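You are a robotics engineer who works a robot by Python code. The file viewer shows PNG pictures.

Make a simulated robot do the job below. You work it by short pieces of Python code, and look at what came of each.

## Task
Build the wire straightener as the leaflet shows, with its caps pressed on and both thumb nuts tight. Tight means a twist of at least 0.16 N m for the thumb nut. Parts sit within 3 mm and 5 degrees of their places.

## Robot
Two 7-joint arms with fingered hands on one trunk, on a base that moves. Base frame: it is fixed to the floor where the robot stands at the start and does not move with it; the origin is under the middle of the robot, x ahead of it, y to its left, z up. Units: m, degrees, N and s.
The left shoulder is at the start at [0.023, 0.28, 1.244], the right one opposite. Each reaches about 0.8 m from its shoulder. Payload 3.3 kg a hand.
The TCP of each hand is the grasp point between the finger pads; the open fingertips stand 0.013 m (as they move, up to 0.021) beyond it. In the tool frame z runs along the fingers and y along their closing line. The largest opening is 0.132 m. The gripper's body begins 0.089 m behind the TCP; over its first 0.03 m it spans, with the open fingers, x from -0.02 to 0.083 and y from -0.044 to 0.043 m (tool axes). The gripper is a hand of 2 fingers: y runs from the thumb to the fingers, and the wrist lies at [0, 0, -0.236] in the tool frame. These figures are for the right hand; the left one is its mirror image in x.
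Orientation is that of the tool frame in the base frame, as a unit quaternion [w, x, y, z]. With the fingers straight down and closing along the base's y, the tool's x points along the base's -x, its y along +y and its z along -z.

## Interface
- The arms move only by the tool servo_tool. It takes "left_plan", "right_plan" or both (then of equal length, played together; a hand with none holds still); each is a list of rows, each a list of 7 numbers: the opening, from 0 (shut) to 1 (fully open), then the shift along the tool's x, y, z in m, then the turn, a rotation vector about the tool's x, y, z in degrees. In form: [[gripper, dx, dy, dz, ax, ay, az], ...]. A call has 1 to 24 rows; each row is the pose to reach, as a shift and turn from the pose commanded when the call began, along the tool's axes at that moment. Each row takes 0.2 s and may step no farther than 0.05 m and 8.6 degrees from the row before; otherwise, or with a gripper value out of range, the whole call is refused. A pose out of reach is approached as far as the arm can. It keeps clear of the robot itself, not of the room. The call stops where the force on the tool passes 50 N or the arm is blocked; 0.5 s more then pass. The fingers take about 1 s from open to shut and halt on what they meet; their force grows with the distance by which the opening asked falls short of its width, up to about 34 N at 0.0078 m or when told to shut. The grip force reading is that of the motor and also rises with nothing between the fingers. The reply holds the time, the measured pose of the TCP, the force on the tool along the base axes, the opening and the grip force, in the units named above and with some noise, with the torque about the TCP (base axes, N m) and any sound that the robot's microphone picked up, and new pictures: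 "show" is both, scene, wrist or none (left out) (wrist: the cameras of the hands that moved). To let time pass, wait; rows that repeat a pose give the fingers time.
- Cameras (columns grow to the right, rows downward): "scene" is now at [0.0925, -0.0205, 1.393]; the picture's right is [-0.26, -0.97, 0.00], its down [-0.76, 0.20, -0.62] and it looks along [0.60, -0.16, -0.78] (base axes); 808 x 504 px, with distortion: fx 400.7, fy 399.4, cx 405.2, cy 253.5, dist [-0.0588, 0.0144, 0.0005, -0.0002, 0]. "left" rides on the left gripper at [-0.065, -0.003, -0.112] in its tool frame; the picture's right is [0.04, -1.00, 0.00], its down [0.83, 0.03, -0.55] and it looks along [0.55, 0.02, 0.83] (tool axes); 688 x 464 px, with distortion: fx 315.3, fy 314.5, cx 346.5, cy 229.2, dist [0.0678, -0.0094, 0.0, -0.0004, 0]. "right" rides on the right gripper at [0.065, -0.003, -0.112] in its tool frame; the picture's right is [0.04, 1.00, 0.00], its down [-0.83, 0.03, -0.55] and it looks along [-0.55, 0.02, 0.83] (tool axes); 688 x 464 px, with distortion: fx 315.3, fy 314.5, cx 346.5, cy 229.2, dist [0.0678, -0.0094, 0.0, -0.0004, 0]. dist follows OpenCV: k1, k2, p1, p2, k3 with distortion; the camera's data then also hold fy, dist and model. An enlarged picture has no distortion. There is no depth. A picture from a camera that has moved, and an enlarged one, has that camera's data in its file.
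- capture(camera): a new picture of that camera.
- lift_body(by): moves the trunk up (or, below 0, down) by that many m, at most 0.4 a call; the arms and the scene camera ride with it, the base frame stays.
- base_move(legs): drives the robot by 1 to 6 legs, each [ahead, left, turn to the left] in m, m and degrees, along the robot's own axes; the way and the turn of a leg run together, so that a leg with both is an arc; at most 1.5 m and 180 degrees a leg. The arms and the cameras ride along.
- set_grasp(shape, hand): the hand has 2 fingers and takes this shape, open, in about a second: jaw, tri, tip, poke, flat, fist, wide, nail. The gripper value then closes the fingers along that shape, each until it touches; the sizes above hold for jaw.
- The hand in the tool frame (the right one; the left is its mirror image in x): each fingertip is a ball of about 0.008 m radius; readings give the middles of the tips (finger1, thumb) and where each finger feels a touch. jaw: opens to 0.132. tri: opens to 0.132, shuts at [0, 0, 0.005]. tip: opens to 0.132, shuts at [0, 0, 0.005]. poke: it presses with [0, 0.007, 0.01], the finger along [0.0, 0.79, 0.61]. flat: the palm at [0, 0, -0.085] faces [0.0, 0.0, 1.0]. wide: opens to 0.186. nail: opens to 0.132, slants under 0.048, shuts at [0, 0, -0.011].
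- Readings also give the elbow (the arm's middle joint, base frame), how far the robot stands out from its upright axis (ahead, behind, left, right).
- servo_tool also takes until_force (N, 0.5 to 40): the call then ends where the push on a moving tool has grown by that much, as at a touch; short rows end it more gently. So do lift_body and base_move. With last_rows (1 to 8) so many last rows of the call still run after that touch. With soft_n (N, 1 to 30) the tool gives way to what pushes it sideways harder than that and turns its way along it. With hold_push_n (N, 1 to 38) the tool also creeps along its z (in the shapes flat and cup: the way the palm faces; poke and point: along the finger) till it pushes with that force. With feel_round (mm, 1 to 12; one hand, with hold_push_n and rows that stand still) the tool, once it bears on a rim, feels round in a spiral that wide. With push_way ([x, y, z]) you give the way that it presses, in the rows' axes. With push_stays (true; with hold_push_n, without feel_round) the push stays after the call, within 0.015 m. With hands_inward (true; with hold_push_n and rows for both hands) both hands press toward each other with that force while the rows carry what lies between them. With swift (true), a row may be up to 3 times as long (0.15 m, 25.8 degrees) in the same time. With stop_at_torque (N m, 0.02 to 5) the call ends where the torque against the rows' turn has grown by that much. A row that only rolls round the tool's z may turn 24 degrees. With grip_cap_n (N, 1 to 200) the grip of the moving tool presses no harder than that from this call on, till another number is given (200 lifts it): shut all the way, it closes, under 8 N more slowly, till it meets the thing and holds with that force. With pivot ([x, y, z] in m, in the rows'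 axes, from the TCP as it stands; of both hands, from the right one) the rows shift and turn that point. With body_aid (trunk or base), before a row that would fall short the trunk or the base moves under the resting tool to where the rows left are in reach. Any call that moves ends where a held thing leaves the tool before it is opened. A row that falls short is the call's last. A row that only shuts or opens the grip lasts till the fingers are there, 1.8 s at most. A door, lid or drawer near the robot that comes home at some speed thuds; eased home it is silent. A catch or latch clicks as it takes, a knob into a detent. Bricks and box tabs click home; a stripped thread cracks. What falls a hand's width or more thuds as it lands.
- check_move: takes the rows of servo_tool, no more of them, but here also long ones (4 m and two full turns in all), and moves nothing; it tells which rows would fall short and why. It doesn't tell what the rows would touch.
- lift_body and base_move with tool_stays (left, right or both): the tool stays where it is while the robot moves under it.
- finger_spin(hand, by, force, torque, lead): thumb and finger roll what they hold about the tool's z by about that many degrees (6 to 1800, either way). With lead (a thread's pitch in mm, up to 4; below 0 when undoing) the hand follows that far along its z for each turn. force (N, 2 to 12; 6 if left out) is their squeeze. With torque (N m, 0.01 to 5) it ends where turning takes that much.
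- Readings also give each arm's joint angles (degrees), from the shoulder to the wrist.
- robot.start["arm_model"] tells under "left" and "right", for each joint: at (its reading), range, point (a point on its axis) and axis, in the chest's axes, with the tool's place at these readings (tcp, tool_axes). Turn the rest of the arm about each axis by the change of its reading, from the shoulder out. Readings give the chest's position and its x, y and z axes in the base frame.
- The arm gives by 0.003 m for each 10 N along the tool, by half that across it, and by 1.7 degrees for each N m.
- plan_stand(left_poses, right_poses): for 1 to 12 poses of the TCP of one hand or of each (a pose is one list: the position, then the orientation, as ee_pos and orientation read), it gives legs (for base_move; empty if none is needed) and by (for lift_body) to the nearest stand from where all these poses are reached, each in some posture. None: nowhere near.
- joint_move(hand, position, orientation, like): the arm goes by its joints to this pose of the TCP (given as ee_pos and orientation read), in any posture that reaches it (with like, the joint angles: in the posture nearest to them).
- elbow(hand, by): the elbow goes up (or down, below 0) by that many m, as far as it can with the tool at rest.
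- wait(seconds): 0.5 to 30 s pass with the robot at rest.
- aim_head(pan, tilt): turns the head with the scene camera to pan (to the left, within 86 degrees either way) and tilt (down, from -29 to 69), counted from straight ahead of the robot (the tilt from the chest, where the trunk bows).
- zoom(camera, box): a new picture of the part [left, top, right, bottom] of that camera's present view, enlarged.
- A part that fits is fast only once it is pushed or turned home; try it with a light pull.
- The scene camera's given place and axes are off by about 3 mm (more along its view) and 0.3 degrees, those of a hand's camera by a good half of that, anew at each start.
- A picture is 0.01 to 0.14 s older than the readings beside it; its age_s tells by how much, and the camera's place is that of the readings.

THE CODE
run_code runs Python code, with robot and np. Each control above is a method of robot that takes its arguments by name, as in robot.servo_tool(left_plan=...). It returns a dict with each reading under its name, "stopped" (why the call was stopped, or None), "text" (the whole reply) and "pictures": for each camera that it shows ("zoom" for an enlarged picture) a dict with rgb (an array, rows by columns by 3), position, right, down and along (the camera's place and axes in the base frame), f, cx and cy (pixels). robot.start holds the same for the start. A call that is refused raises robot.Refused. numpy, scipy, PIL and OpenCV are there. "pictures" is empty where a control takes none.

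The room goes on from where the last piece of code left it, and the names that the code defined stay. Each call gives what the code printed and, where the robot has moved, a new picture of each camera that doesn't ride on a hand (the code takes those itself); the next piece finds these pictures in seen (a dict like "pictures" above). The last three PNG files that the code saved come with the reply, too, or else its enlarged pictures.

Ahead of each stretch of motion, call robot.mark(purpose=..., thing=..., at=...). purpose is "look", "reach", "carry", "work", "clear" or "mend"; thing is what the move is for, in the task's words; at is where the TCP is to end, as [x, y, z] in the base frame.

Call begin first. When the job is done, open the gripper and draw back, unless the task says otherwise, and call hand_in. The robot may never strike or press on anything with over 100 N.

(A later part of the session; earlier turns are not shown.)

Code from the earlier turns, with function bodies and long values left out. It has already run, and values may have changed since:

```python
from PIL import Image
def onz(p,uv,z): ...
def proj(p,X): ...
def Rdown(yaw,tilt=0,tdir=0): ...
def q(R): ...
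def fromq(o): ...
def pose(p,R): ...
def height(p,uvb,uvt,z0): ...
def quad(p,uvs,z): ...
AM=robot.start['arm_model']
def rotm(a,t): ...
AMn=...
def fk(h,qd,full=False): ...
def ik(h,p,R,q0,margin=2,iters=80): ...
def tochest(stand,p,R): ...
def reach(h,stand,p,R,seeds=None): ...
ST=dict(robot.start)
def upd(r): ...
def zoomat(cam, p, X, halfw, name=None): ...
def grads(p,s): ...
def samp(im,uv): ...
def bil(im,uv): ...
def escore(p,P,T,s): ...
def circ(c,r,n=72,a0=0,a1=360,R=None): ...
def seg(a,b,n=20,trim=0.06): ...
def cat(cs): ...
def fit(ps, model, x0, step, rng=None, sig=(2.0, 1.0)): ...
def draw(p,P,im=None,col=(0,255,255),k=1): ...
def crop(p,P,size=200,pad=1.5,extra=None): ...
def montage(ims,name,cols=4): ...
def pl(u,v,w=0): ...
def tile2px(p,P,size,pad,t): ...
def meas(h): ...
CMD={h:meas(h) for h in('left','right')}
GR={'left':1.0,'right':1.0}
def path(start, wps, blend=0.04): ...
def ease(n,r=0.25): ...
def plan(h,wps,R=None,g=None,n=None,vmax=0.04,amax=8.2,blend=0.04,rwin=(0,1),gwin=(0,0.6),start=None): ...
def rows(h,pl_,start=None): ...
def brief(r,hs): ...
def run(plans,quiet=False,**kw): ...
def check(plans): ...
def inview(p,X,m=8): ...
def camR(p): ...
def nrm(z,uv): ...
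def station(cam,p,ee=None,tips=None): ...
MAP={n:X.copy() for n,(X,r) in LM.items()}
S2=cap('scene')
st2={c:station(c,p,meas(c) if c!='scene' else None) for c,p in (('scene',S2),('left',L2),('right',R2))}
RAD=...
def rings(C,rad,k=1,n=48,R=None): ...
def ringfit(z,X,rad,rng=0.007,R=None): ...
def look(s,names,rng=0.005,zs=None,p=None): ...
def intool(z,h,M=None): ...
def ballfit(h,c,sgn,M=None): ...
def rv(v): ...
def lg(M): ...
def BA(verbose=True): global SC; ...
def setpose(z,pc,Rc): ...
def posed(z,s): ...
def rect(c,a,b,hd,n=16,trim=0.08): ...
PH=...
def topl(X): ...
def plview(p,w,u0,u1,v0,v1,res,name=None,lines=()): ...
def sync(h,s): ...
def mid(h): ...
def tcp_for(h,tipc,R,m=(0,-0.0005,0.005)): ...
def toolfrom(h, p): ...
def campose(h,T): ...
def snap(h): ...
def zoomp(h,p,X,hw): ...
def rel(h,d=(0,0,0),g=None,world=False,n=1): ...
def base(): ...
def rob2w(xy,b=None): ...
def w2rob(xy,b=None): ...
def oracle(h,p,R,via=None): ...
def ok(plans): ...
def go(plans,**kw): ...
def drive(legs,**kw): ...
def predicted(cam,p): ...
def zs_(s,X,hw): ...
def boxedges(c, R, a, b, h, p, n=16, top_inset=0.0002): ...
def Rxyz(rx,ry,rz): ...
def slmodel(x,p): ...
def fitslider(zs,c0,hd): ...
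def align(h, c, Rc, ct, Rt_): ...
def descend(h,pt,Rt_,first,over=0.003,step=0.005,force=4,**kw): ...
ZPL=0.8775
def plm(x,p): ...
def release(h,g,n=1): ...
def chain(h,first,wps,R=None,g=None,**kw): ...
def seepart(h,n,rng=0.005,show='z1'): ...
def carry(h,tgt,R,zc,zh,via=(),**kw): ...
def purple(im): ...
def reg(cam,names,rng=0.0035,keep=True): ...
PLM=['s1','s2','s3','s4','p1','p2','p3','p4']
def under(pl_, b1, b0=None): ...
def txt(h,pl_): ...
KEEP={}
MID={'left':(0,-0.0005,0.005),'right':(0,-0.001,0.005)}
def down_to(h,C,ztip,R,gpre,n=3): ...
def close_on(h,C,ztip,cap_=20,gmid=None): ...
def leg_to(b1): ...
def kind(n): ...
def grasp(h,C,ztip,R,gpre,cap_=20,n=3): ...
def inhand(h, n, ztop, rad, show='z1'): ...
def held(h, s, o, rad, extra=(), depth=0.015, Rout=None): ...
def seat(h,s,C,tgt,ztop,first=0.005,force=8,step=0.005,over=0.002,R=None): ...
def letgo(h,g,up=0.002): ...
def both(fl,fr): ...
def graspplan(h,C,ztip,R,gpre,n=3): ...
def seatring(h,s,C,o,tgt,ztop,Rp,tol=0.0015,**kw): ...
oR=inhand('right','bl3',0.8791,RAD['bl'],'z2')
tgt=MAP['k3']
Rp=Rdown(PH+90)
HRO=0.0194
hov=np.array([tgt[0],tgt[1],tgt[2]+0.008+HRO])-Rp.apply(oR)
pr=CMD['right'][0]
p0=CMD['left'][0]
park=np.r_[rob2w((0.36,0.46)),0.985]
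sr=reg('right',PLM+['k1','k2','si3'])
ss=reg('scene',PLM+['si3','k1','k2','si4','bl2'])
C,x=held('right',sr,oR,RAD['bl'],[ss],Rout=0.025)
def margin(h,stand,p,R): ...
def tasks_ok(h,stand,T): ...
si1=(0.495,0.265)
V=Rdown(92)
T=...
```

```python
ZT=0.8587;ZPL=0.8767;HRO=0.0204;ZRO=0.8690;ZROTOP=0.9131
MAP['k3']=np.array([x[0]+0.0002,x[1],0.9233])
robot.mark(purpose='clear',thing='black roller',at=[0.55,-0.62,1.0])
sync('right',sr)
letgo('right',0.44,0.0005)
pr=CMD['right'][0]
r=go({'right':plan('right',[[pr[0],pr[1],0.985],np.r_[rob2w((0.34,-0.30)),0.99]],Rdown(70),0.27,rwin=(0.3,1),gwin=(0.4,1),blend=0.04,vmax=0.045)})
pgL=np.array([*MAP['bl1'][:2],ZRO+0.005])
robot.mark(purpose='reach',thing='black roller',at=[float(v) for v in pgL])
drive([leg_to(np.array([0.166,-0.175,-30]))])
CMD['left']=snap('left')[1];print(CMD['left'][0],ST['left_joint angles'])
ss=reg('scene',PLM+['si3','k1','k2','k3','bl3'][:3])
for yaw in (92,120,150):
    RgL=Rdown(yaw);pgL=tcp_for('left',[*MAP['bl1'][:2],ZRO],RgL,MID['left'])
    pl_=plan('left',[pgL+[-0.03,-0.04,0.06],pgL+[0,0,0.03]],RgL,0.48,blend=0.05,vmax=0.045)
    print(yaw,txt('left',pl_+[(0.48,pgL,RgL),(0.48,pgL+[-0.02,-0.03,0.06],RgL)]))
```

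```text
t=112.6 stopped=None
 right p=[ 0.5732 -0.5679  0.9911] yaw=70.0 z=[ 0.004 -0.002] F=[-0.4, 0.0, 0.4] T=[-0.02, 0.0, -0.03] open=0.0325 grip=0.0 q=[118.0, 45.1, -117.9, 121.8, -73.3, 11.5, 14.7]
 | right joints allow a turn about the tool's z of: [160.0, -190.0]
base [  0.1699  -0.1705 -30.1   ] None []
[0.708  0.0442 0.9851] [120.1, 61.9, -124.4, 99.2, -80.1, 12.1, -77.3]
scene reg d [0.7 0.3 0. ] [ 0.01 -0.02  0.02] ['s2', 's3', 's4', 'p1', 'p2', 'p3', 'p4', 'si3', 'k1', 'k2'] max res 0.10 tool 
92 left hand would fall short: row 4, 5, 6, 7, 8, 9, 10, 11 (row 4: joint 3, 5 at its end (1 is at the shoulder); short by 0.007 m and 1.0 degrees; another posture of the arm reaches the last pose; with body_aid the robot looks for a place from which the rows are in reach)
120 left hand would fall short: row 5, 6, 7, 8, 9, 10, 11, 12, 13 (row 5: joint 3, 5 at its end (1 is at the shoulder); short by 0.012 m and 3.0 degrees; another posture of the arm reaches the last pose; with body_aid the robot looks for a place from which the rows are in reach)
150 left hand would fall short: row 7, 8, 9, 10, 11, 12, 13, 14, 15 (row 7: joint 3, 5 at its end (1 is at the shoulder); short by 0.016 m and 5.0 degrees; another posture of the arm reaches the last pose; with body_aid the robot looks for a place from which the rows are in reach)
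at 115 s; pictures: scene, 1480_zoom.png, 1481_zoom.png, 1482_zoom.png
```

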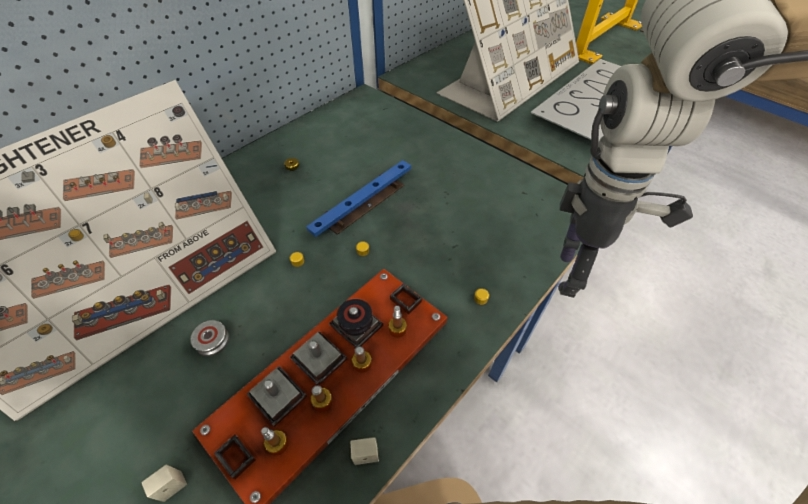

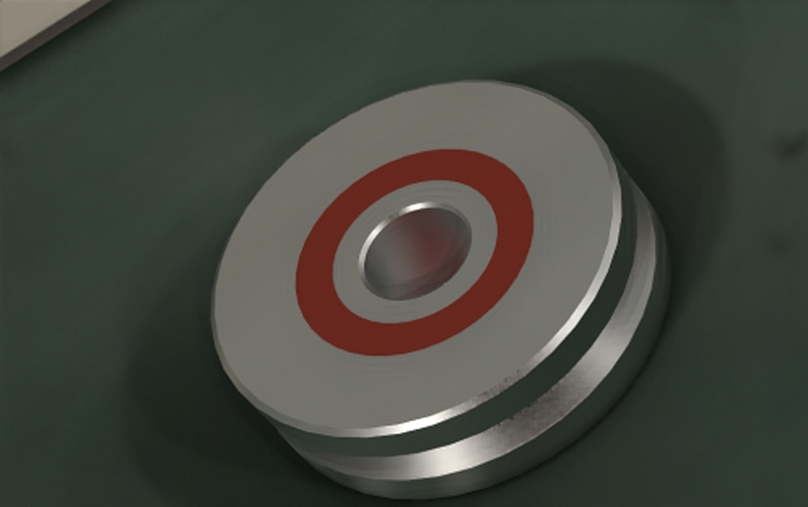

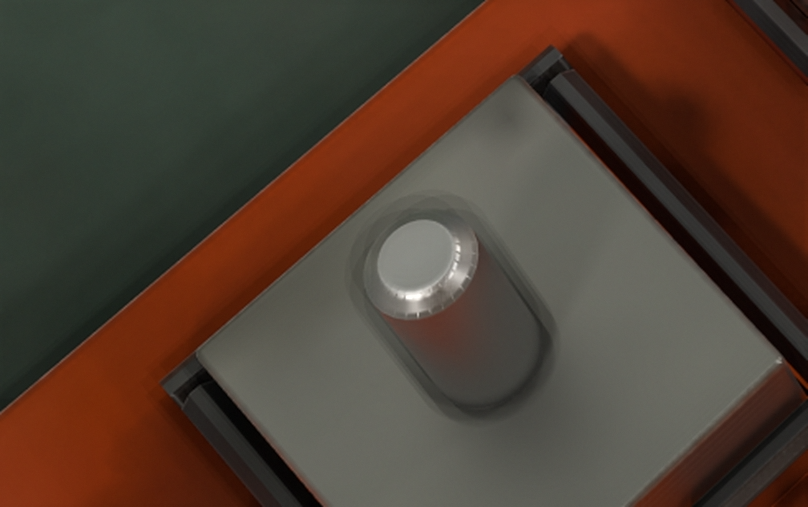

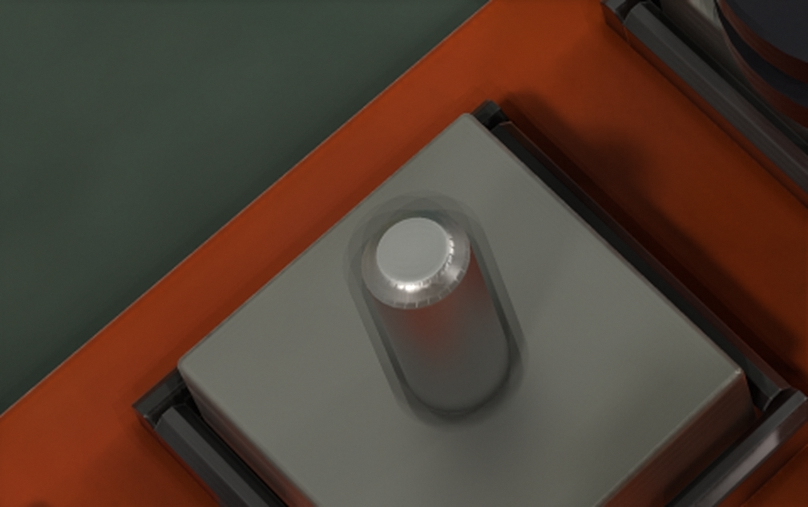

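```python
print('leaflet corners now',onz(ss['pp'],(276,253.5),ZT),onz(ss['pp'],(15,420),ZT),'top right px',proj(ss['pp'],[0.8473,-0.3856,1.1287]))
print('before',onz(posed(S2,st2['scene']),(409,243),ZT),onz(posed(S2,st2['scene']),(155,292),ZT),ST['left_wrist_force'])
# clearance of hand, camera and wrist from the leaflet's A-frame
def leaf_dist(P):
    P=np.atleast_2d(P);out=[]
    for a,b in(((0.712,ZT),(0.845,1.13)),((0.906,ZT),(0.81,1.13)),((0.712,ZT),(0.81,1.13))):
        a=np.array(a);b=np.array(b);xz=P[:,[0,2]];t=np.clip((xz-a)@(b-a)/((b-a)@(b-a)),0,1)
        d=np.linalg.norm(xz-a-t[:,None]*(b-a),axis=1);dy=np.maximum(0,np.maximum(P[:,1]-0.034,-0.387-P[:,1]));out.append(np.hypot(d,dy))
    return np.min(out,0)
def hand_spheres(h,g):
    s=1 if h=='right' else -1;w=g*0.066
    return np.array([[0,w+.008,.005,.009],[0,-w-.008,.005,.009],[0,.035+w*.7,-.048,.016],[0,-.035-w*.7,-.048,.016],[0,0,-.11,.046],[0,0,-.17,.05],[0,0,-.236,.065],[s*.07,0,-.112,.028]])
def leaf_clear(h,pl_):
    m=1
    for g,p,R in pl_:
        S=hand_spheres(h,g);m=min(m,(leaf_dist(p+R.apply(S[:,:3]))-S[:,3]).min())
    return m
print('clearance now',leaf_clear('left',[(0.48,*CMD['left'])]))
for yaw,tilt,td in ((92,0,0),(60,0,0),(92,10,92),(60,10,60),(92,15,92)):
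  for zt in (0.03,0.045):
    RgL=Rdown(yaw,tilt,td);pgL=tcp_for('left',[*MAP['bl1'][:2],ZRO],RgL,MID['left'])
    pl_=plan('left',[[0.69,0.16,ZRO+0.005+zt+0.01],pgL+[0,0,zt]],RgL,0.48,blend=0.05,vmax=0.045)
    print(yaw,tilt,zt,'%.3f'%leaf_clear('left',pl_),txt('left',pl_+[(0.48,pgL,RgL),(0.48,pgL+[-0.0,-0.0,0.04],RgL),(0.48,np.array([0.62,0.1,0.93]),RgL)])[:130])
p,T=snap('left');Image.fromarray(p['rgb']).save('l.png')
```

```text
leaflet corners now [ 0.7105 -0.3839  0.8587] [0.7179 0.0367 0.8587] top right px [[177.3732  80.3032]]
before [ 0.7105 -0.3847  0.8587] [0.7157 0.0378 0.8587] [0.2, 0.2, 1.0]
clearance now 0.012670356286162284
92 0 0.03 0.007 left hand would fall short: row 12 (row 12: joint 5 at its end (1 is at the shoulder); short by 0.057 m and 0.0 degrees; another p
92 0 0.045 0.009 left hand would fall short: row 6, 7, 8, 9, 12 (row 6: joint 3, 5 at its end (1 is at the shoulder); short by 0.009 m and 1.0 degr
60 0 0.03 0.009 left hand would fall short: row 12 (row 12: joint 5 at its end (1 is at the shoulder); short by 0.058 m and 0.0 degrees; another p
60 0 0.045 0.011 left hand would fall short: row 6, 12 (row 6: joint 3, 5 at its end (1 is at the shoulder); short by 0.01 m and 1.0 degrees; anoth
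92 10 0.03 0.007 every row is in reach
92 10 0.045 0.009 left hand would fall short: row 7, 8, 9 (row 7: joint 3, 5 at its end (1 is at the shoulder); short by 0.039 m and 6.0 degrees; an
60 10 0.03 0.010 every row is in reach
60 10 0.045 0.012 left hand would fall short: row 6, 7, 8, 9 (row 6: joint 3, 5 at its end (1 is at the shoulder); short by 0.02 m and 1.0 degrees; 
92 15 0.03 0.006 left hand would fall short: row 11 (row 11: joint 5 at its end (1 is at the shoulder); short by 0.004 m and 0.0 degrees; another p
92 15 0.045 0.009 left hand would fall short: row 7, 8, 9, 11 (row 7: joint 3, 5 at its end (1 is at the shoulder); short by 0.029 m and 5.0 degrees
at 115 s; pictures: scene, l.png
```

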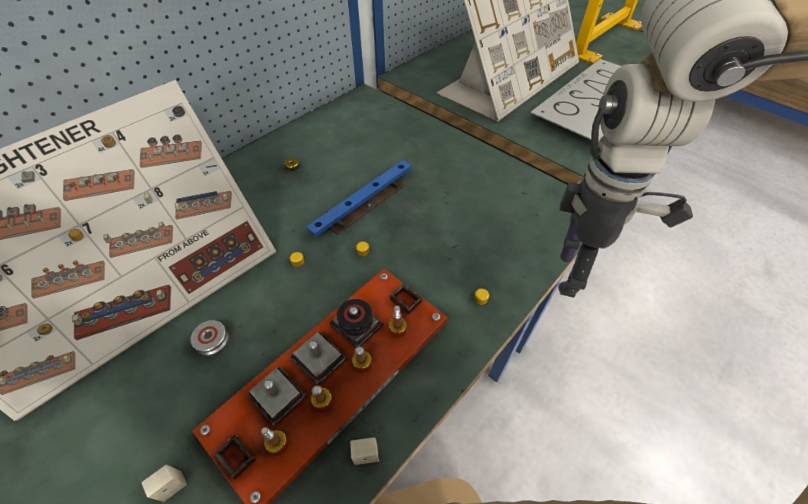

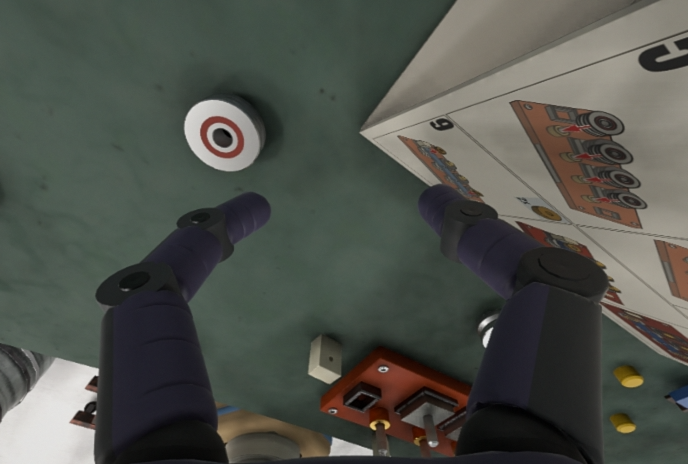

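```python
def dense(h,pl_):
    out=[];a=(GR[h],*CMD[h])
    for b in pl_:
        out+=[(b[0],(a[1]+b[1])/2,b[2]),b];a=b
    return out
def go(plans,minclear=0.008,**kw):
    for h in plans:
        c=leaf_clear(h,dense(h,plans[h]))
        if c<minclear: raise RuntimeError('leaflet clearance %.3f for %s'%(c,h))
    ok(plans);return run(plans,**kw)
def sweep_clear(b1,stay=()):
    b0=base();out={}
    for h in CMD:
        if h in stay: continue
        g,(p,R)=GR[h],meas(h);pl_=[under([(g,p,R)],b0,b0+(np.array(b1)-b0)*f)[0] for f in np.linspace(0,1,12)]
        out[h]=(round(float(leaf_clear(h,pl_)),3),pl_[-1][1].round(3))
    return out
CMD['left']=T
RgL=Rdown(90);pgL=tcp_for('left',[*MAP['bl1'][:2],ZRO],RgL,MID['left'])
pl_=plan('left',[[0.695,0.15,0.935],pgL+[0.005,-0.08,0.033],pgL+[0,0,0.03]],RgL,0.48,rwin=(0.25,1),blend=0.05,vmax=0.045)
print(leaf_clear('left',dense('left',pl_)))
tgt=MAP['k2'];Rp=Rdown(PH+90)
back=plan('left',[pgL+[0,0,0.038],[0.685,0.17,0.915],[0.635,0.0,0.95],[0.54,-0.2,0.972],[tgt[0],tgt[1],0.972],[tgt[0],tgt[1],0.947]],Rp,start=(pgL,RgL),blend=0.04,vmax=0.045)
print(leaf_clear('left',back),txt('left',pl_[::2]+[pl_[-1],(0.48,pgL,RgL)]+back[1::2]))
r=go({'left':pl_})
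CL=seepart('left','bl1',show='z1')
```

```text
0.011584453857228595
0.03686753214407604 every row is in reach
t=117.3 stopped=None
 left p=[0.6802 0.3296 0.9024] yaw=90.3 z=[-0.004 -0.001] F=[-0.1, -0.7, -0.7] T=[0.01, 0.01, 0.03] open=0.0627 grip=0.0 q=[115.2, 94.1, -123.8, 66.5, -80.8, 2.2, -86.7]
 | left joints allow a turn about the tool's z of: [80.0, -260.0]
bl1 seen [0.6822 0.3277 0.8791] map [0.6811 0.3275 0.8791] scale 0.994 score 0.30 in tool [ 0.0017 -0.0021  0.0232]
at 117 s; pictures: scene, z1.png
```

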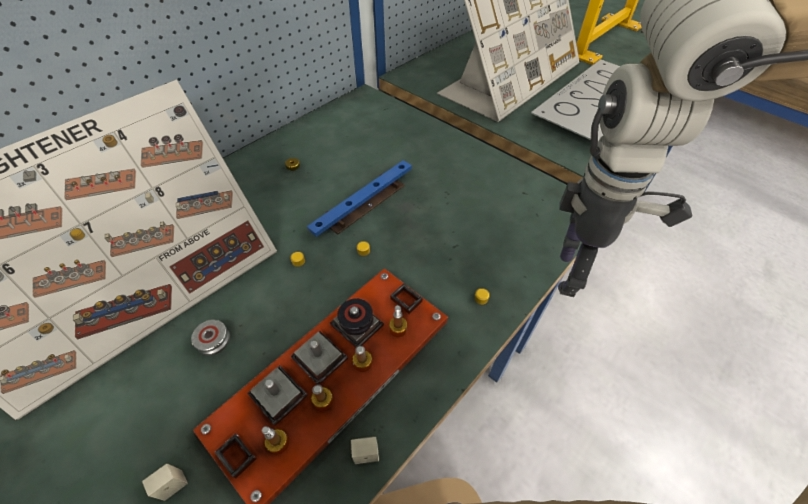

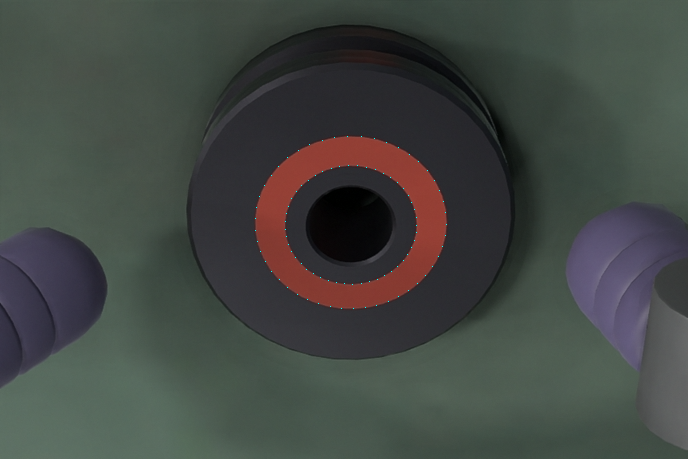

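```python
def seeroller(h,X,rng=0.005,show=None,R=None):
    # the red ring's known size gives the depth too
    p,T=snap(h);X=np.array(X,float);z=zoomp(h,p,X,0.045)
    C,kk,sc=ringfit(z,X,RAD['bl'],rng);CMD[h]=T;C=p['position']+(C-p['position'])/kk;o=T[1].inv().apply(C-T[0])
    print('roller seen',C,'scale %.3f score %.2f'%(kk,sc),'in tool',(o*1000).round(2))
    if show: Image.fromarray(draw(z,rings(C,RAD['bl'])[0])).save(show+'.png')
    assert sc>0.2 and abs(kk-1)<0.03
    return C,o
def tipmid(h): p,R=meas(h);return p+R.apply(MID[h])
CL,_=seeroller('left',MAP['bl1'])
r=go({'left':graspplan('left',CL,CL[2]-0.0100,RgL,0.44)},grip_cap_n=15)
_,oL=seeroller('left',np.r_[tipmid('left')[:2],0.8791])
assert 0.039<ST['left_opening']<0.05 and abs(oL[0])<0.003
robot.mark(purpose='carry',thing='black roller',at=[float(tgt[0]),float(tgt[1]),0.908])
hov=np.array([tgt[0],tgt[1],tgt[2]+0.008+HRO])-Rp.apply(oL);p0=CMD['left'][0]
r=go({'left':plan('left',[p0+[0,0,0.038],[0.685,0.17,0.915],[0.635,0.0,0.95],[0.54,-0.2,0.972],[hov[0],hov[1],0.972],hov],Rp,blend=0.04,vmax=0.048)})
sl=reg('left',PLM+['k1','k3','si3']);ss=reg('scene',PLM+['si3','k1','k3'])
C,x=held('left',sl,oL,RAD['bl'],[ss],Rout=0.025);print('pin',tgt)
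```

```text
roller seen [0.6822 0.3273 0.8782] scale 0.994 score 0.30 in tool [ 2.11 -2.17 24.01]
t=119.5 stopped=None
 left p=[0.6824 0.3273 0.8739] yaw=89.8 z=[ 0.001 -0.001] F=[0.1, 0.0, 0.4] T=[0.0, 0.08, 0.0] open=0.0445 grip=15.2 q=[110.1, 92.2, -129.5, 67.4, -70.8, 6.9, -83.7]
 | left_touch: [[0.0017, 0.025, 0.006], [-0.0011, -0.0252, 0.0043]]
 | left joints allow a turn about the tool's z of: [90.0, -250.0]
roller seen [0.6816 0.3278 0.8795] scale 1.004 score 0.29 in tool [-0.1   0.39 -5.25]
t=124.5 stopped=None
 left p=[ 0.4923 -0.3163  0.9446] yaw=92.9 z=[0.004 0.004] F=[-0.1, -0.2, -3.4] T=[-0.01, -0.01, 0.01] open=0.0437 grip=15.0 q=[103.4, -5.3, -109.0, 89.5, -70.3, 12.6, 37.6]
 | left_touch: [[0.0016, 0.0251, 0.0051], [-0.0005, -0.0241, 0.0041]]
 | left joints allow a turn about the tool's z of: [160.0, -140.0]
left reg d [0.4 0.3 0.2] [ 0.02 -0.06 -0.22] ['s3', 's4', 'p2', 'p4', 'k3'] max res 0.14 tool [ 0.492  -0.3164  0.9447]
scene reg d [ 0.4 -0.  -0. ] [ 0.03 -0.04  0.02] ['s2', 's3', 's4', 'p1', 'p2', 'p3', 'p4', 'si3', 'k1', 'k3'] max res 0.18 tool 
held: expected [ 0.4916 -0.3163  0.9499] flat fit [ 0.4914 -0.3162  0.9499] scale 1.000 free fit [ 0.4914 -0.3164  0.9496 -0.4874 -0.2892] score 0.25
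pin [ 0.4918 -0.3159  0.9233]
at 125 s; pictures: scene, z1.png
```

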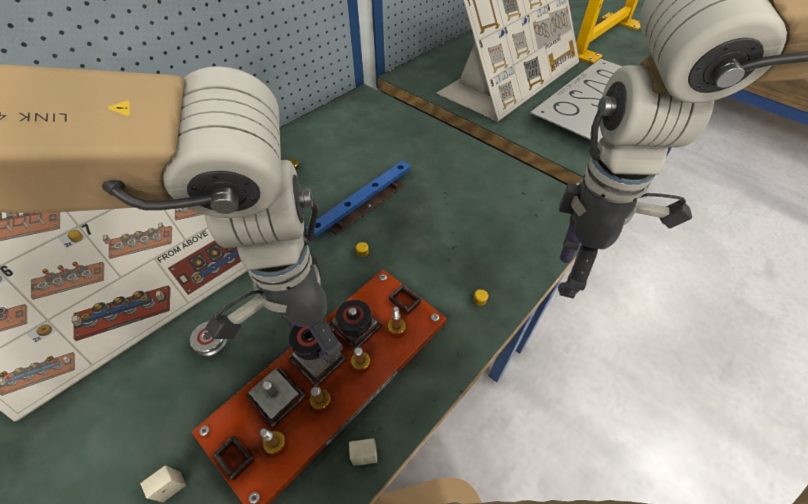

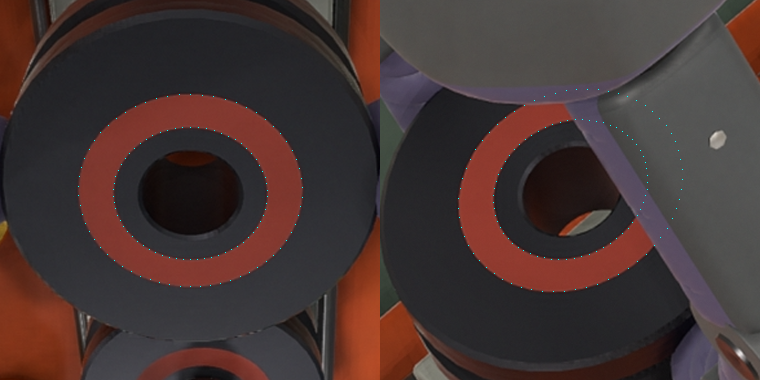

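```python
r=seatring('left',sl,C,oL,tgt,ZROTOP,Rp,tol=0.002)
robot.mark(purpose='clear',thing='black roller',at=[0.492,-0.316,0.965])
letgo('left',0.44,0.0005 if r['stopped'] else 0.002)
RgL=Rdown(188,12,8);pgL=tcp_for('left',[*MAP['bl2'][:2],ZRO],RgL,MID['left']);p0=CMD['left'][0]
robot.mark(purpose='reach',thing='black roller',at=[float(v) for v in pgL])
pl_=plan('left',[[p0[0],p0[1],0.972],[0.55,-0.19,0.97],[0.64,0.02,0.945],[0.73,0.18,0.915],pgL+[-0.02,-0.01,0.035],pgL+[-0.003,0,0.03]],RgL,0.48,rwin=(0.15,0.95),gwin=(0.3,0.8),blend=0.04,vmax=0.048)
print(len(pl_),leaf_clear('left',dense('left',pl_)))
r=go({'left':pl_})
CL,_=seeroller('left',MAP['bl2'],show='z1')
```

```text
t=126.6 stopped=None
 left p=[ 0.4925 -0.3158  0.9071] yaw=93.0 z=[-0.003 -0.   ] F=[-0.5, 1.3, 4.9] T=[0.06, 0.01, -0.02] open=0.0437 grip=15.6 q=[99.7, -6.2, -113.2, 87.5, -66.0, 9.9, 36.8]
 | left_touch: [[0.0005, 0.0256, 0.0041], [-0.0013, -0.0237, 0.0036]]
 | left joints allow a turn about the tool's z of: [140.0, -140.0]
  z left to go: -0.7 mm
  top [50.8 -0.2 34.9]
19 0.05833614446144
t=131.8 stopped=None
 left p=[0.823  0.247  0.9011] yaw=-172.2 z=[0.198 0.025] F=[0.4, -0.4, 0.2] T=[0.03, 0.0, 0.0] open=0.0627 grip=0.1 q=[100.2, 71.9, -124.2, 56.6, -59.1, 11.1, 27.0]
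 | left joints allow a turn about the tool's z of: [200.0, -160.0]
roller seen [0.828  0.2451 0.8791] scale 1.000 score 0.35 in tool [ 0.92  2.14 22.73]
at 132 s; pictures: scene, z1.png
```

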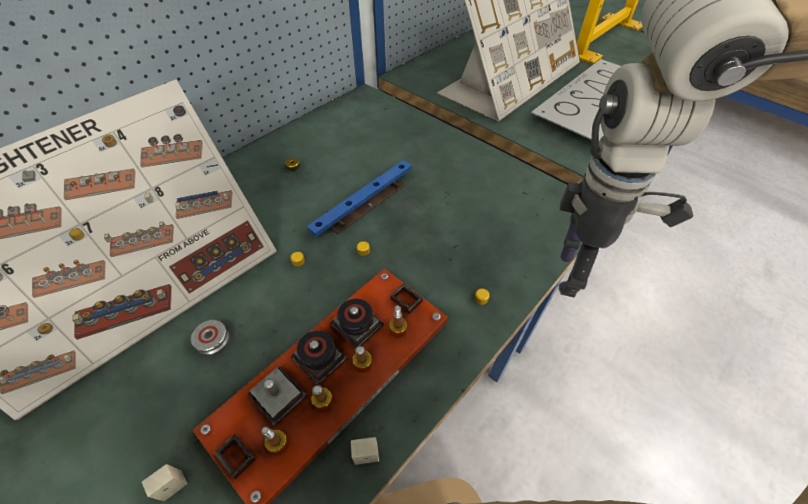

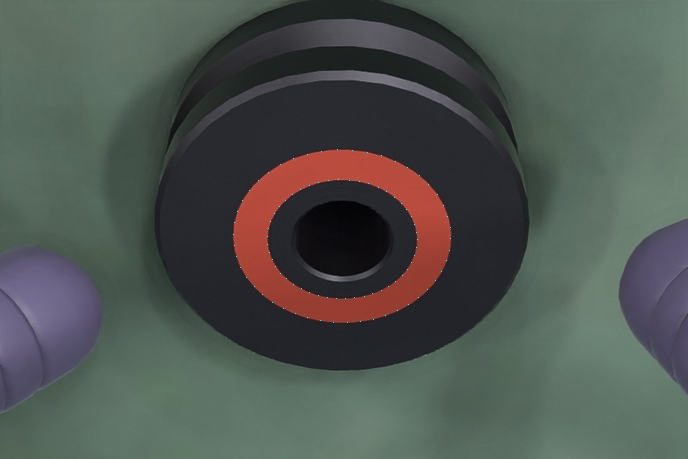

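```python
r=go({'left':graspplan('left',CL,CL[2]-0.0100,RgL,0.44)},grip_cap_n=15)
_,oL=seeroller('left',np.r_[tipmid('left')[:2],0.8791])
assert 0.039<ST['left_opening']<0.05
tgt=MAP['k1'];Rp=Rdown(PH+90,12,PH-90)
robot.mark(purpose='carry',thing='black roller',at=[float(tgt[0]),float(tgt[1]),0.908])
hov=np.array([tgt[0],tgt[1],tgt[2]+0.008+HRO])-Rp.apply(oL);p0=CMD['left'][0]
r=go({'left':plan('left',[p0+[-0.005,0,0.04],[0.73,0.18,0.922],[0.64,0.02,0.95],[0.55,-0.14,0.972],[hov[0],hov[1],0.972],hov],Rp,rwin=(0.1,0.9),blend=0.04,vmax=0.048)})
sl=reg('left',PLM+['k2','k3','si3']);ss=reg('scene',PLM+['si3','k2','k3'])
C,x=held('left',sl,oL,RAD['bl'],[ss],Rout=0.025);print('pin',tgt)
```

```text
t=133.9 stopped=None
 left p=[0.8273 0.2451 0.8739] yaw=-171.7 z=[0.205 0.031] F=[1.1, -1.1, 2.8] T=[-0.04, -0.01, -0.03] open=0.0461 grip=15.2 q=[93.2, 69.3, -123.6, 53.6, -53.2, 13.0, 29.6]
 | left_touch: [[-0.0026, 0.0248, 0.0057], [-0.0021, -0.026, 0.0034]]
 | left joints allow a turn about the tool's z of: [210.0, -160.0]
roller seen [0.8276 0.2453 0.8792] scale 1.001 score 0.35 in tool [ 1.11 -0.32 -4.78]
t=137.8 stopped=None
 left p=[ 0.4847 -0.2447  0.9455] yaw=92.6 z=[ 0.016 -0.202] F=[-0.8, -0.1, -1.9] T=[-0.03, -0.02, -0.01] open=0.0440 grip=14.4 q=[103.5, 15.7, -107.8, 124.7, -63.9, -7.3, 49.6]
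 | left_touch: [[-0.001, 0.0246, 0.0033], [-0.0005, -0.0248, 0.0044]]
 | left joints allow a turn about the tool's z of: [220.0, -120.0]
left reg d [-0.2  0.1 -0.9] [-0.11  0.02  0.02] ['s3', 's4', 'p1', 'p3', 'p4', 'k2', 'k3', 'si3'] max res 0.30 tool [ 0.4835 -0.2449  0.9442]
scene reg d [0.6 0.1 0.2] [ 0.03 -0.02 -0.  ] ['s2', 's3', 's4', 'p2', 'p3', 'p4', 'k2', 'k3'] max res 0.40 tool 
held: expected [ 0.4838 -0.245   0.9491] flat fit [ 0.4837 -0.243   0.9491] scale 1.000 free fit [ 0.4838 -0.2437  0.9484 -1.8305  0.0065] score 0.21
pin [ 0.4878 -0.2433  0.9233]
at 138 s; pictures: scene, z1.png
```

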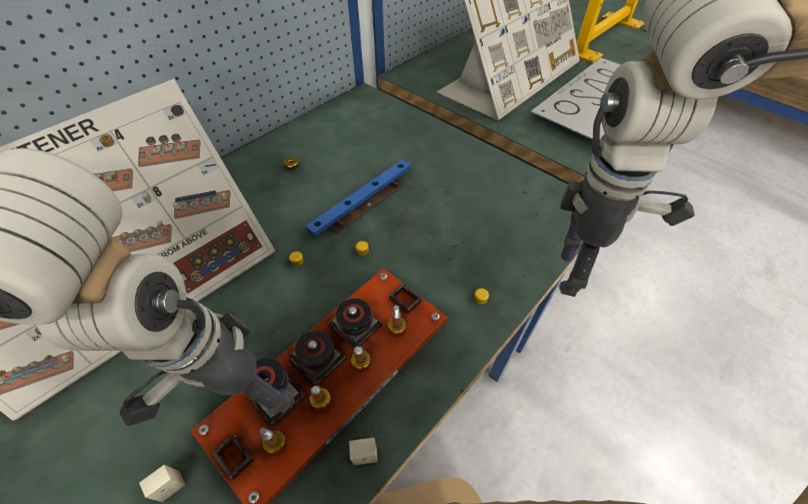

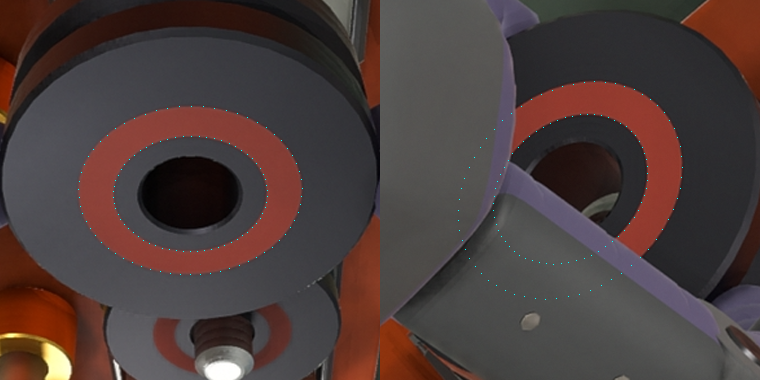

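```python
def seatfit(h,s,x,tgt,ztop,first=0.003,tol=0.002,force=8,**kw):
    sync(h,s);o=s['tool'][1].T@(x[:3]-s['tool'][0])
    pt,Rt_=align(h,x[:3],Rxyz(x[3],x[4],0),[tgt[0],tgt[1],ztop],np.eye(3))
    r=descend(h,pt,Rt_,first,over=0.002,force=force,**kw);p,R=meas(h);top=p+R.apply(o);print('  top',(topl(top)*1000).round(1))
    assert top[2]<ztop+tol,'not seated'
    return r
r=seatfit('left',sl,x,tgt,ZROTOP,first=0.0015)
```

```text
t=140.0 stopped=None
 left p=[ 0.4889 -0.2455  0.9088] yaw=92.6 z=[ 0.014 -0.17 ] F=[0.5, 0.1, 2.4] T=[0.0, -0.01, 0.01] open=0.0440 grip=14.4 q=[98.5, 14.0, -111.0, 119.5, -63.0, -10.1, 45.3]
 | left_touch: [[-0.0011, 0.024, 0.0041], [-0.0008, -0.0248, 0.004]]
 | left joints allow a turn about the tool's z of: [220.0, -130.0]
  z left to go: -0.1 mm
  top [51.4 71.2 35.5]
at 140 s; pictures: scene
```

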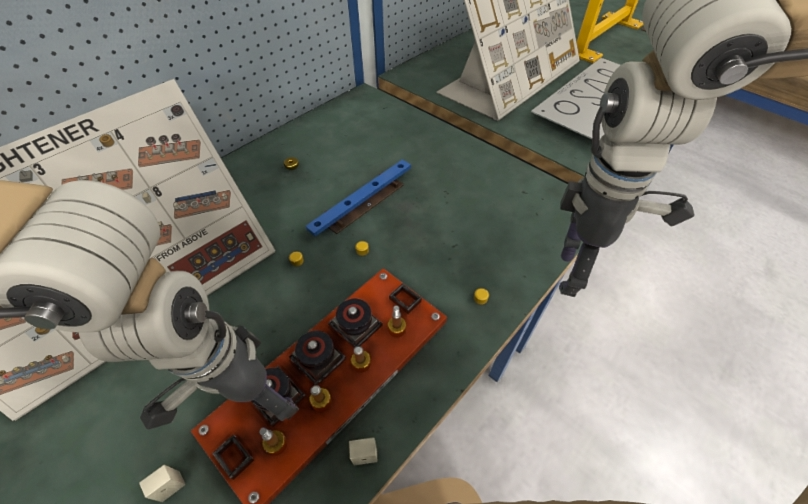

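```python
robot.mark(purpose='clear',thing='black roller',at=[0.488,-0.243,0.965])
letgo('left',0.44,0.002)
RgL=Rdown(92);pgL=tcp_for('left',[*MAP['si4'][:2],ZRO],RgL,MID['left']);p0=CMD['left'][0]
robot.mark(purpose='reach',thing='silver roller',at=[float(v) for v in pgL])
pl_=plan('left',[[p0[0],p0[1],0.972],[0.56,-0.12,0.965],pgL+[-0.012,-0.04,0.05],pgL+[0,0,0.03]],RgL,0.48,rwin=(0.2,0.9),gwin=(0.3,0.8),blend=0.04,vmax=0.048)
print(len(pl_),leaf_clear('left',dense('left',pl_)))
r=go({'left':pl_})
CL,_=seeroller('left',MAP['si4'],show='z1')
ss=reg('scene',PLM+['si3'])
for i in (1,2,3):
    n='k%d'%i;z=zs_(ss,MAP[n],0.04);C,kk,sc=ringfit(z,MAP[n],RAD['pin'],0.003);MAP[n]=C;Cr,kr,sr_=ringfit(z,[C[0],C[1],ZROTOP],RAD['bl'],0.003);print(n,(topl(C)*1000).round(1),round(sc,2),'roller',(topl(Cr)*1000).round(1),round(kr,3))
```

```text
12 0.04522039619030013
t=144.3 stopped=None
 left p=[0.6581 0.1077 0.9053] yaw=91.9 z=[0. 0.] F=[-0.4, 0.1, 0.8] T=[-0.01, 0.0, -0.01] open=0.0627 grip=0.1 q=[111.5, 78.8, -125.3, 110.6, -74.6, -1.6, -27.8]
 | left joints allow a turn about the tool's z of: [140.0, -200.0]
roller seen [0.6569 0.1093 0.8794] scale 1.002 score 0.32 in tool [-1.16  0.45 25.31]
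scene reg d [0.4 0.1 0.1] [ 0.02 -0.03  0.02] ['s2', 's3', 's4', 'p1', 'p2', 'p3', 'p4', 'si3'] max res 0.08 tool 
k1 [50.5 72.3 45.8] 0.3 roller [50.4 72.7 35.6] 1.0
k2 [50.  -0.6 45.8] 0.3 roller [50.  -1.  35.6] 1.0
k3 [ 49.5 -71.9  45.8] 0.29 roller [ 49.2 -72.1  35.6] 1.0
at 144 s; pictures: scene, z1.png
```

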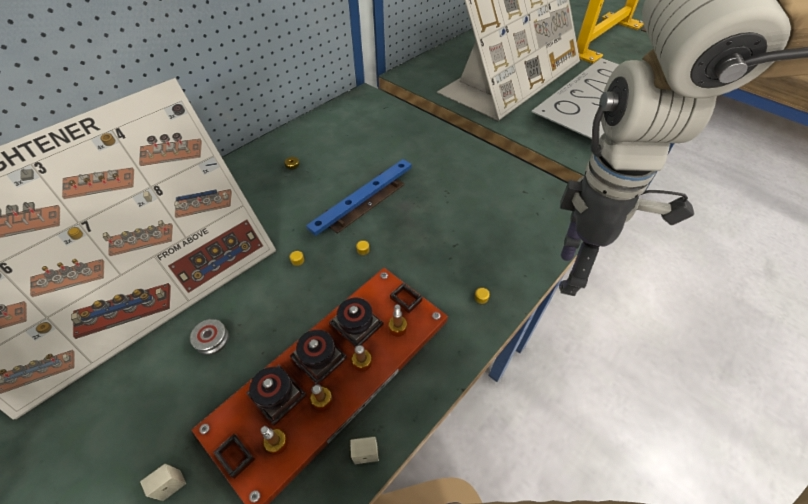

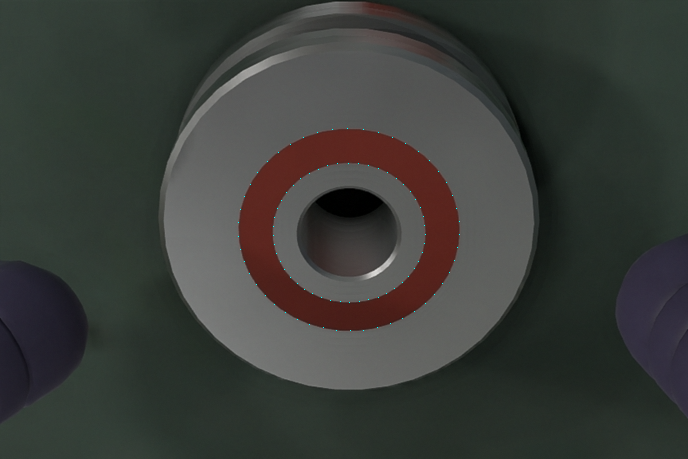

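```python
def pick_roller(CL,R):
    r=go({'left':graspplan('left',CL,CL[2]-0.0100,R,0.44)},grip_cap_n=15)
    _,o=seeroller('left',np.r_[tipmid('left')[:2],0.8791])
    assert 0.039<ST['left_opening']<0.05 and abs(o[0])<0.003
    return o
def hover_check(h,o,rad,Rout=None,extra=()):
    s=reg(h,PLM+['k1','k2','k3']+list(extra));ss=reg('scene',PLM+['k1','k2','k3']+list(extra))
    C,x=held(h,s,o,rad,[ss],Rout=Rout);return s,ss,C,x
oL=pick_roller(CL,RgL)
tgt=MAP['p2'];Rp=Rdown(PH+90)
robot.mark(purpose='carry',thing='silver roller',at=[float(tgt[0]),float(tgt[1]),0.908])
hov=np.array([tgt[0],tgt[1],tgt[2]+0.008+HRO])-Rp.apply(oL);p0=CMD['left'][0]
r=go({'left':plan('left',[p0+[0,0,0.04],[0.625,0.0,0.95],[0.54,-0.16,0.977],[hov[0],hov[1],0.977],hov],Rp,rwin=(0.1,0.9),blend=0.035,vmax=0.048)})
sl,ss,C,x=hover_check('left',oL,RAD['si'],0.025,['si3']);print('pin',tgt)
```

```text
t=146.4 stopped=None
 left p=[0.6563 0.1101 0.872 ] yaw=91.9 z=[-0.001 -0.001] F=[-0.3, 0.7, 0.2] T=[-0.03, 0.04, 0.07] open=0.0461 grip=14.8 q=[105.7, 77.7, -126.9, 108.4, -67.8, -3.9, -29.2]
 | left_touch: [[-0.0009, 0.0236, 0.0048], [0.001, -0.0265, 0.0047]]
 | left joints allow a turn about the tool's z of: [140.0, -200.0]
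roller seen [0.6562 0.1095 0.8786] scale 0.995 score 0.34 in tool [ 0.93 -0.81 -5.32]
t=149.7 stopped=None
 left p=[ 0.4402 -0.2837  0.9482] yaw=93.1 z=[-0.     0.008] F=[-0.5, 0.4, -2.5] T=[-0.03, 0.0, -0.01] open=0.0431 grip=15.1 q=[106.8, -4.9, -108.2, 106.4, -67.1, 10.1, 53.7]
 | left_touch: [[-0.0001, 0.0235, 0.0048], [0.0, -0.025, 0.004]]
 | left joints allow a turn about the tool's z of: [200.0, -120.0]
left reg d [-0.1  0.2 -0.4] [-0.06 -0.03 -0.02] ['s3', 's4', 'p3', 'p4', 'k1', 'k3'] max res 0.05 tool [ 0.4397 -0.2839  0.9476]
scene reg d [ 0.6 -0.1  0.1] [ 0.03 -0.03  0.02] ['s2', 's3', 's4', 'p1', 'p3', 'p4', 'k1', 'k3', 'si3'] max res 0.09 tool 
held: expected [ 0.4406 -0.2848  0.9529] flat fit [ 0.4407 -0.2842  0.9529] scale 0.971 free fit [ 0.4407 -0.2853  0.9511  2.286  -0.5787] score 0.27
pin [ 0.4396 -0.282   0.9231]
at 150 s; pictures: scene, z1.png
```

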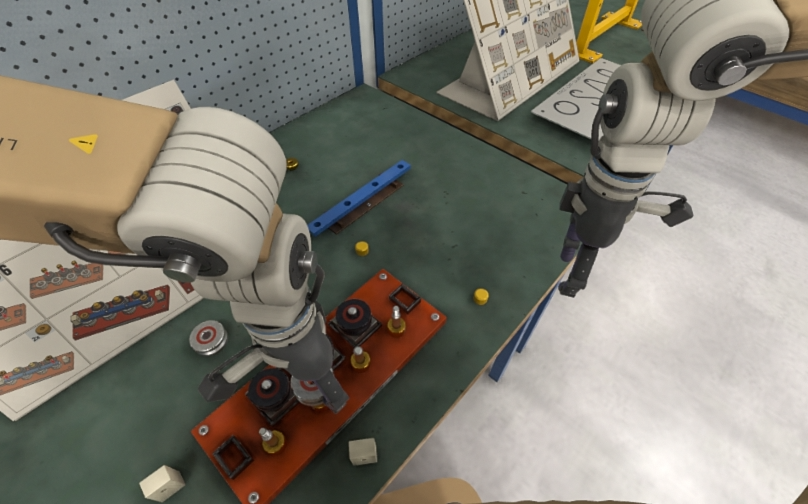

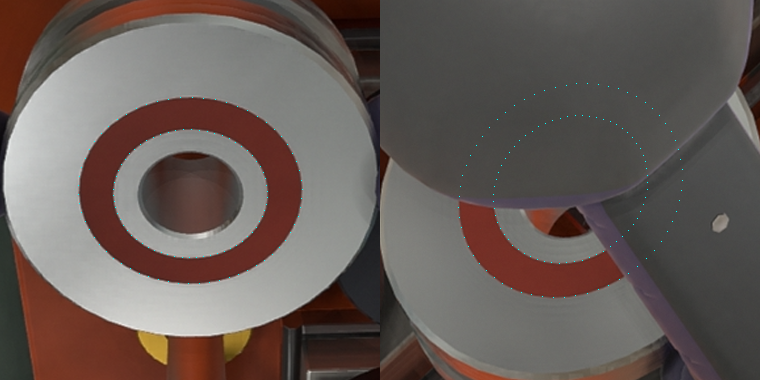

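```python
r=seatfit('left',sl,x,tgt,ZROTOP,first=0.004)
p,T=snap('left');Image.fromarray(p['rgb']).save('l.png')
```

```text
t=152.0 stopped=None
 left p=[ 0.4385 -0.2805  0.9089] yaw=93.1 z=[-0.01 -0.04] F=[0.3, 0.3, 4.1] T=[0.01, -0.04, 0.02] open=0.0431 grip=15.2 q=[101.0, -3.8, -112.8, 107.5, -62.7, 1.5, 53.0]
 | left_touch: [[0.0002, 0.0229, 0.0064], [-0.0001, -0.0251, 0.0046]]
 | left joints allow a turn about the tool's z of: [200.0, -120.0]
  z left to go: -0.6 mm
  top [-0.1 36.2 35. ]
at 152 s; pictures: scene, l.png
```

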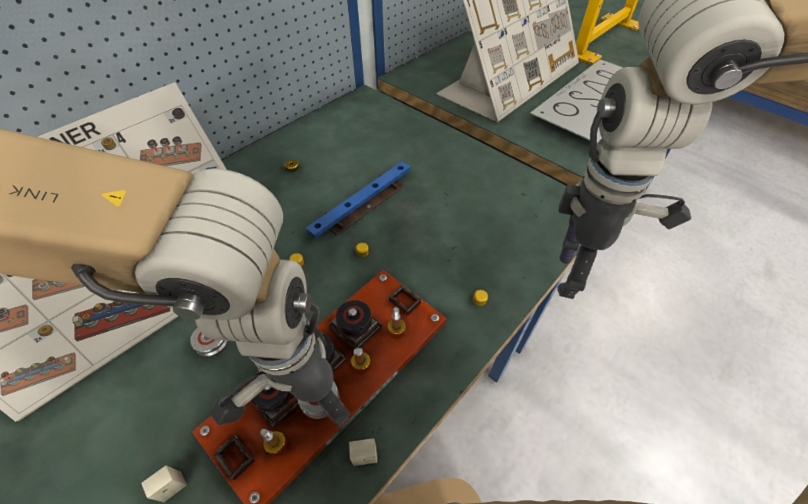

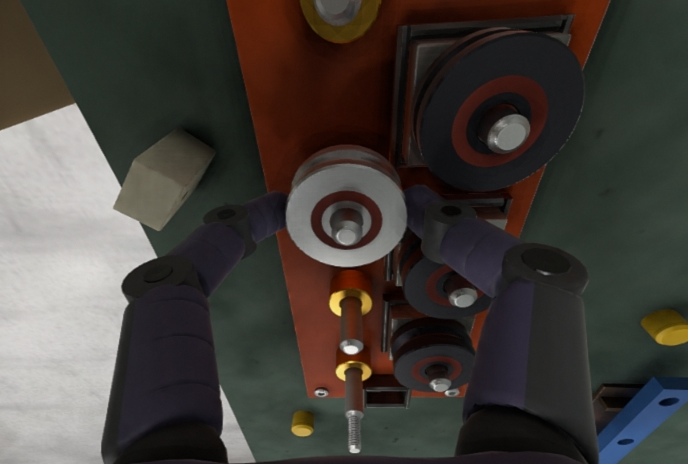

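```python
robot.mark(purpose='clear',thing='silver roller',at=[0.44,-0.282,0.96])
letgo('left',0.425,0.002)
RgL=Rdown(128);pgL=tcp_for('left',[*MAP['si3'][:2],ZRO],RgL,MID['left']);p0=CMD['left'][0]
robot.mark(purpose='reach',thing='silver roller',at=[float(v) for v in pgL])
pl_=plan('left',[[p0[0],p0[1],0.968],[pgL[0]-0.01,pgL[1],0.955],pgL+[0,0,0.03]],RgL,0.48,rwin=(0.3,0.95),gwin=(0.3,0.8),blend=0.03,vmax=0.045)
print(len(pl_),leaf_clear('left',dense('left',pl_)+[(0.48,pgL,RgL)]))
r=go({'left':pl_})
CL,_=seeroller('left',MAP['si3'])
def pick_roller(CL,R):
    r=go({'left':graspplan('left',CL,CL[2]-0.0095,R,0.44)},grip_cap_n=18)
    _,o=seeroller('left',np.r_[tipmid('left')[:2],0.8791])
    assert 0.039<ST['left_opening']<0.05 and abs(o[0])<0.003
    return o
oL=pick_roller(CL,RgL)
tgt=MAP['p1'];Rp=Rdown(PH+90)
robot.mark(purpose='carry',thing='silver roller',at=[float(tgt[0]),float(tgt[1]),0.908])
hov=np.array([tgt[0],tgt[1],tgt[2]+0.008+HRO])-Rp.apply(oL);p0=CMD['left'][0]
r=go({'left':plan('left',[[p0[0]-0.01,p0[1],0.975],[hov[0],hov[1],0.975],hov],Rp,rwin=(0.1,0.9),blend=0.045,vmax=0.045)})
sl,ss,C,x=hover_check('left',oL,RAD['si'],0.025);print('pin',tgt)
```

```text
8 0.03655041411737061
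t=155.6 stopped=None
 left p=[ 0.6346 -0.2172  0.9022] yaw=127.9 z=[-0.004 -0.003] F=[-0.1, 0.3, -0.2] T=[-0.03, -0.01, 0.0] open=0.0626 grip=0.0 q=[100.0, 17.2, -119.1, 86.5, -64.1, 10.4, 47.4]
 | left joints allow a turn about the tool's z of: [230.0, -130.0]
roller seen [ 0.6351 -0.2207  0.8787] scale 0.998 score 0.37 in tool [ 3.61  1.33 23.06]
t=157.7 stopped=None
 left p=[ 0.6346 -0.2226  0.8741] yaw=127.9 z=[ 0.002 -0.005] F=[0.1, 0.3, 0.3] T=[0.0, -0.03, -0.02] open=0.0440 grip=18.0 q=[96.1, 15.7, -120.1, 83.0, -61.7, 8.2, 46.0]
 | left_touch: [[-0.0007, 0.0238, 0.0054], [0.0, -0.025, 0.0034]]
 | left joints allow a turn about the tool's z of: [230.0, -130.0]
roller seen [ 0.6327 -0.2211  0.879 ] scale 0.999 score 0.38 in tool [-1.65  0.28 -4.8 ]
t=159.8 stopped=None
 left p=[ 0.4375 -0.2119  0.9633] yaw=92.8 z=[0.001 0.001] F=[-0.1, 1.4, -2.5] T=[-0.02, 0.03, -0.03] open=0.0434 grip=18.4 q=[109.1, 5.6, -106.3, 127.0, -67.7, 6.2, 62.7]
 | left_touch: [[-0.0003, 0.0246, 0.0048], [-0.0003, -0.0255, 0.0038]]
 | left joints allow a turn about the tool's z of: [230.0, -110.0]
left reg d [-0.7 -0.8 -0.7] [ 0.   -0.03 -0.  ] ['s1', 's2', 's3', 's4', 'p2', 'p3', 'p4', 'k2', 'k3'] max res 0.08 tool [ 0.4372 -0.2124  0.9627]
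scene reg d [ 0.5 -0.1  0. ] [ 0.03 -0.04  0.01] ['s2', 's3', 's4', 'p2', 'p3', 'p4', 'k1', 'k2', 'k3'] max res 0.08 tool 
held: expected [ 0.4369 -0.2107  0.9675] flat fit [ 0.4366 -0.2102  0.9675] scale 1.001 free fit [ 0.4366 -0.2102  0.9676 -0.5682 -0.231 ] score 0.23
pin [ 0.4361 -0.21    0.9399]
at 160 s; pictures: scene, z1.png
```

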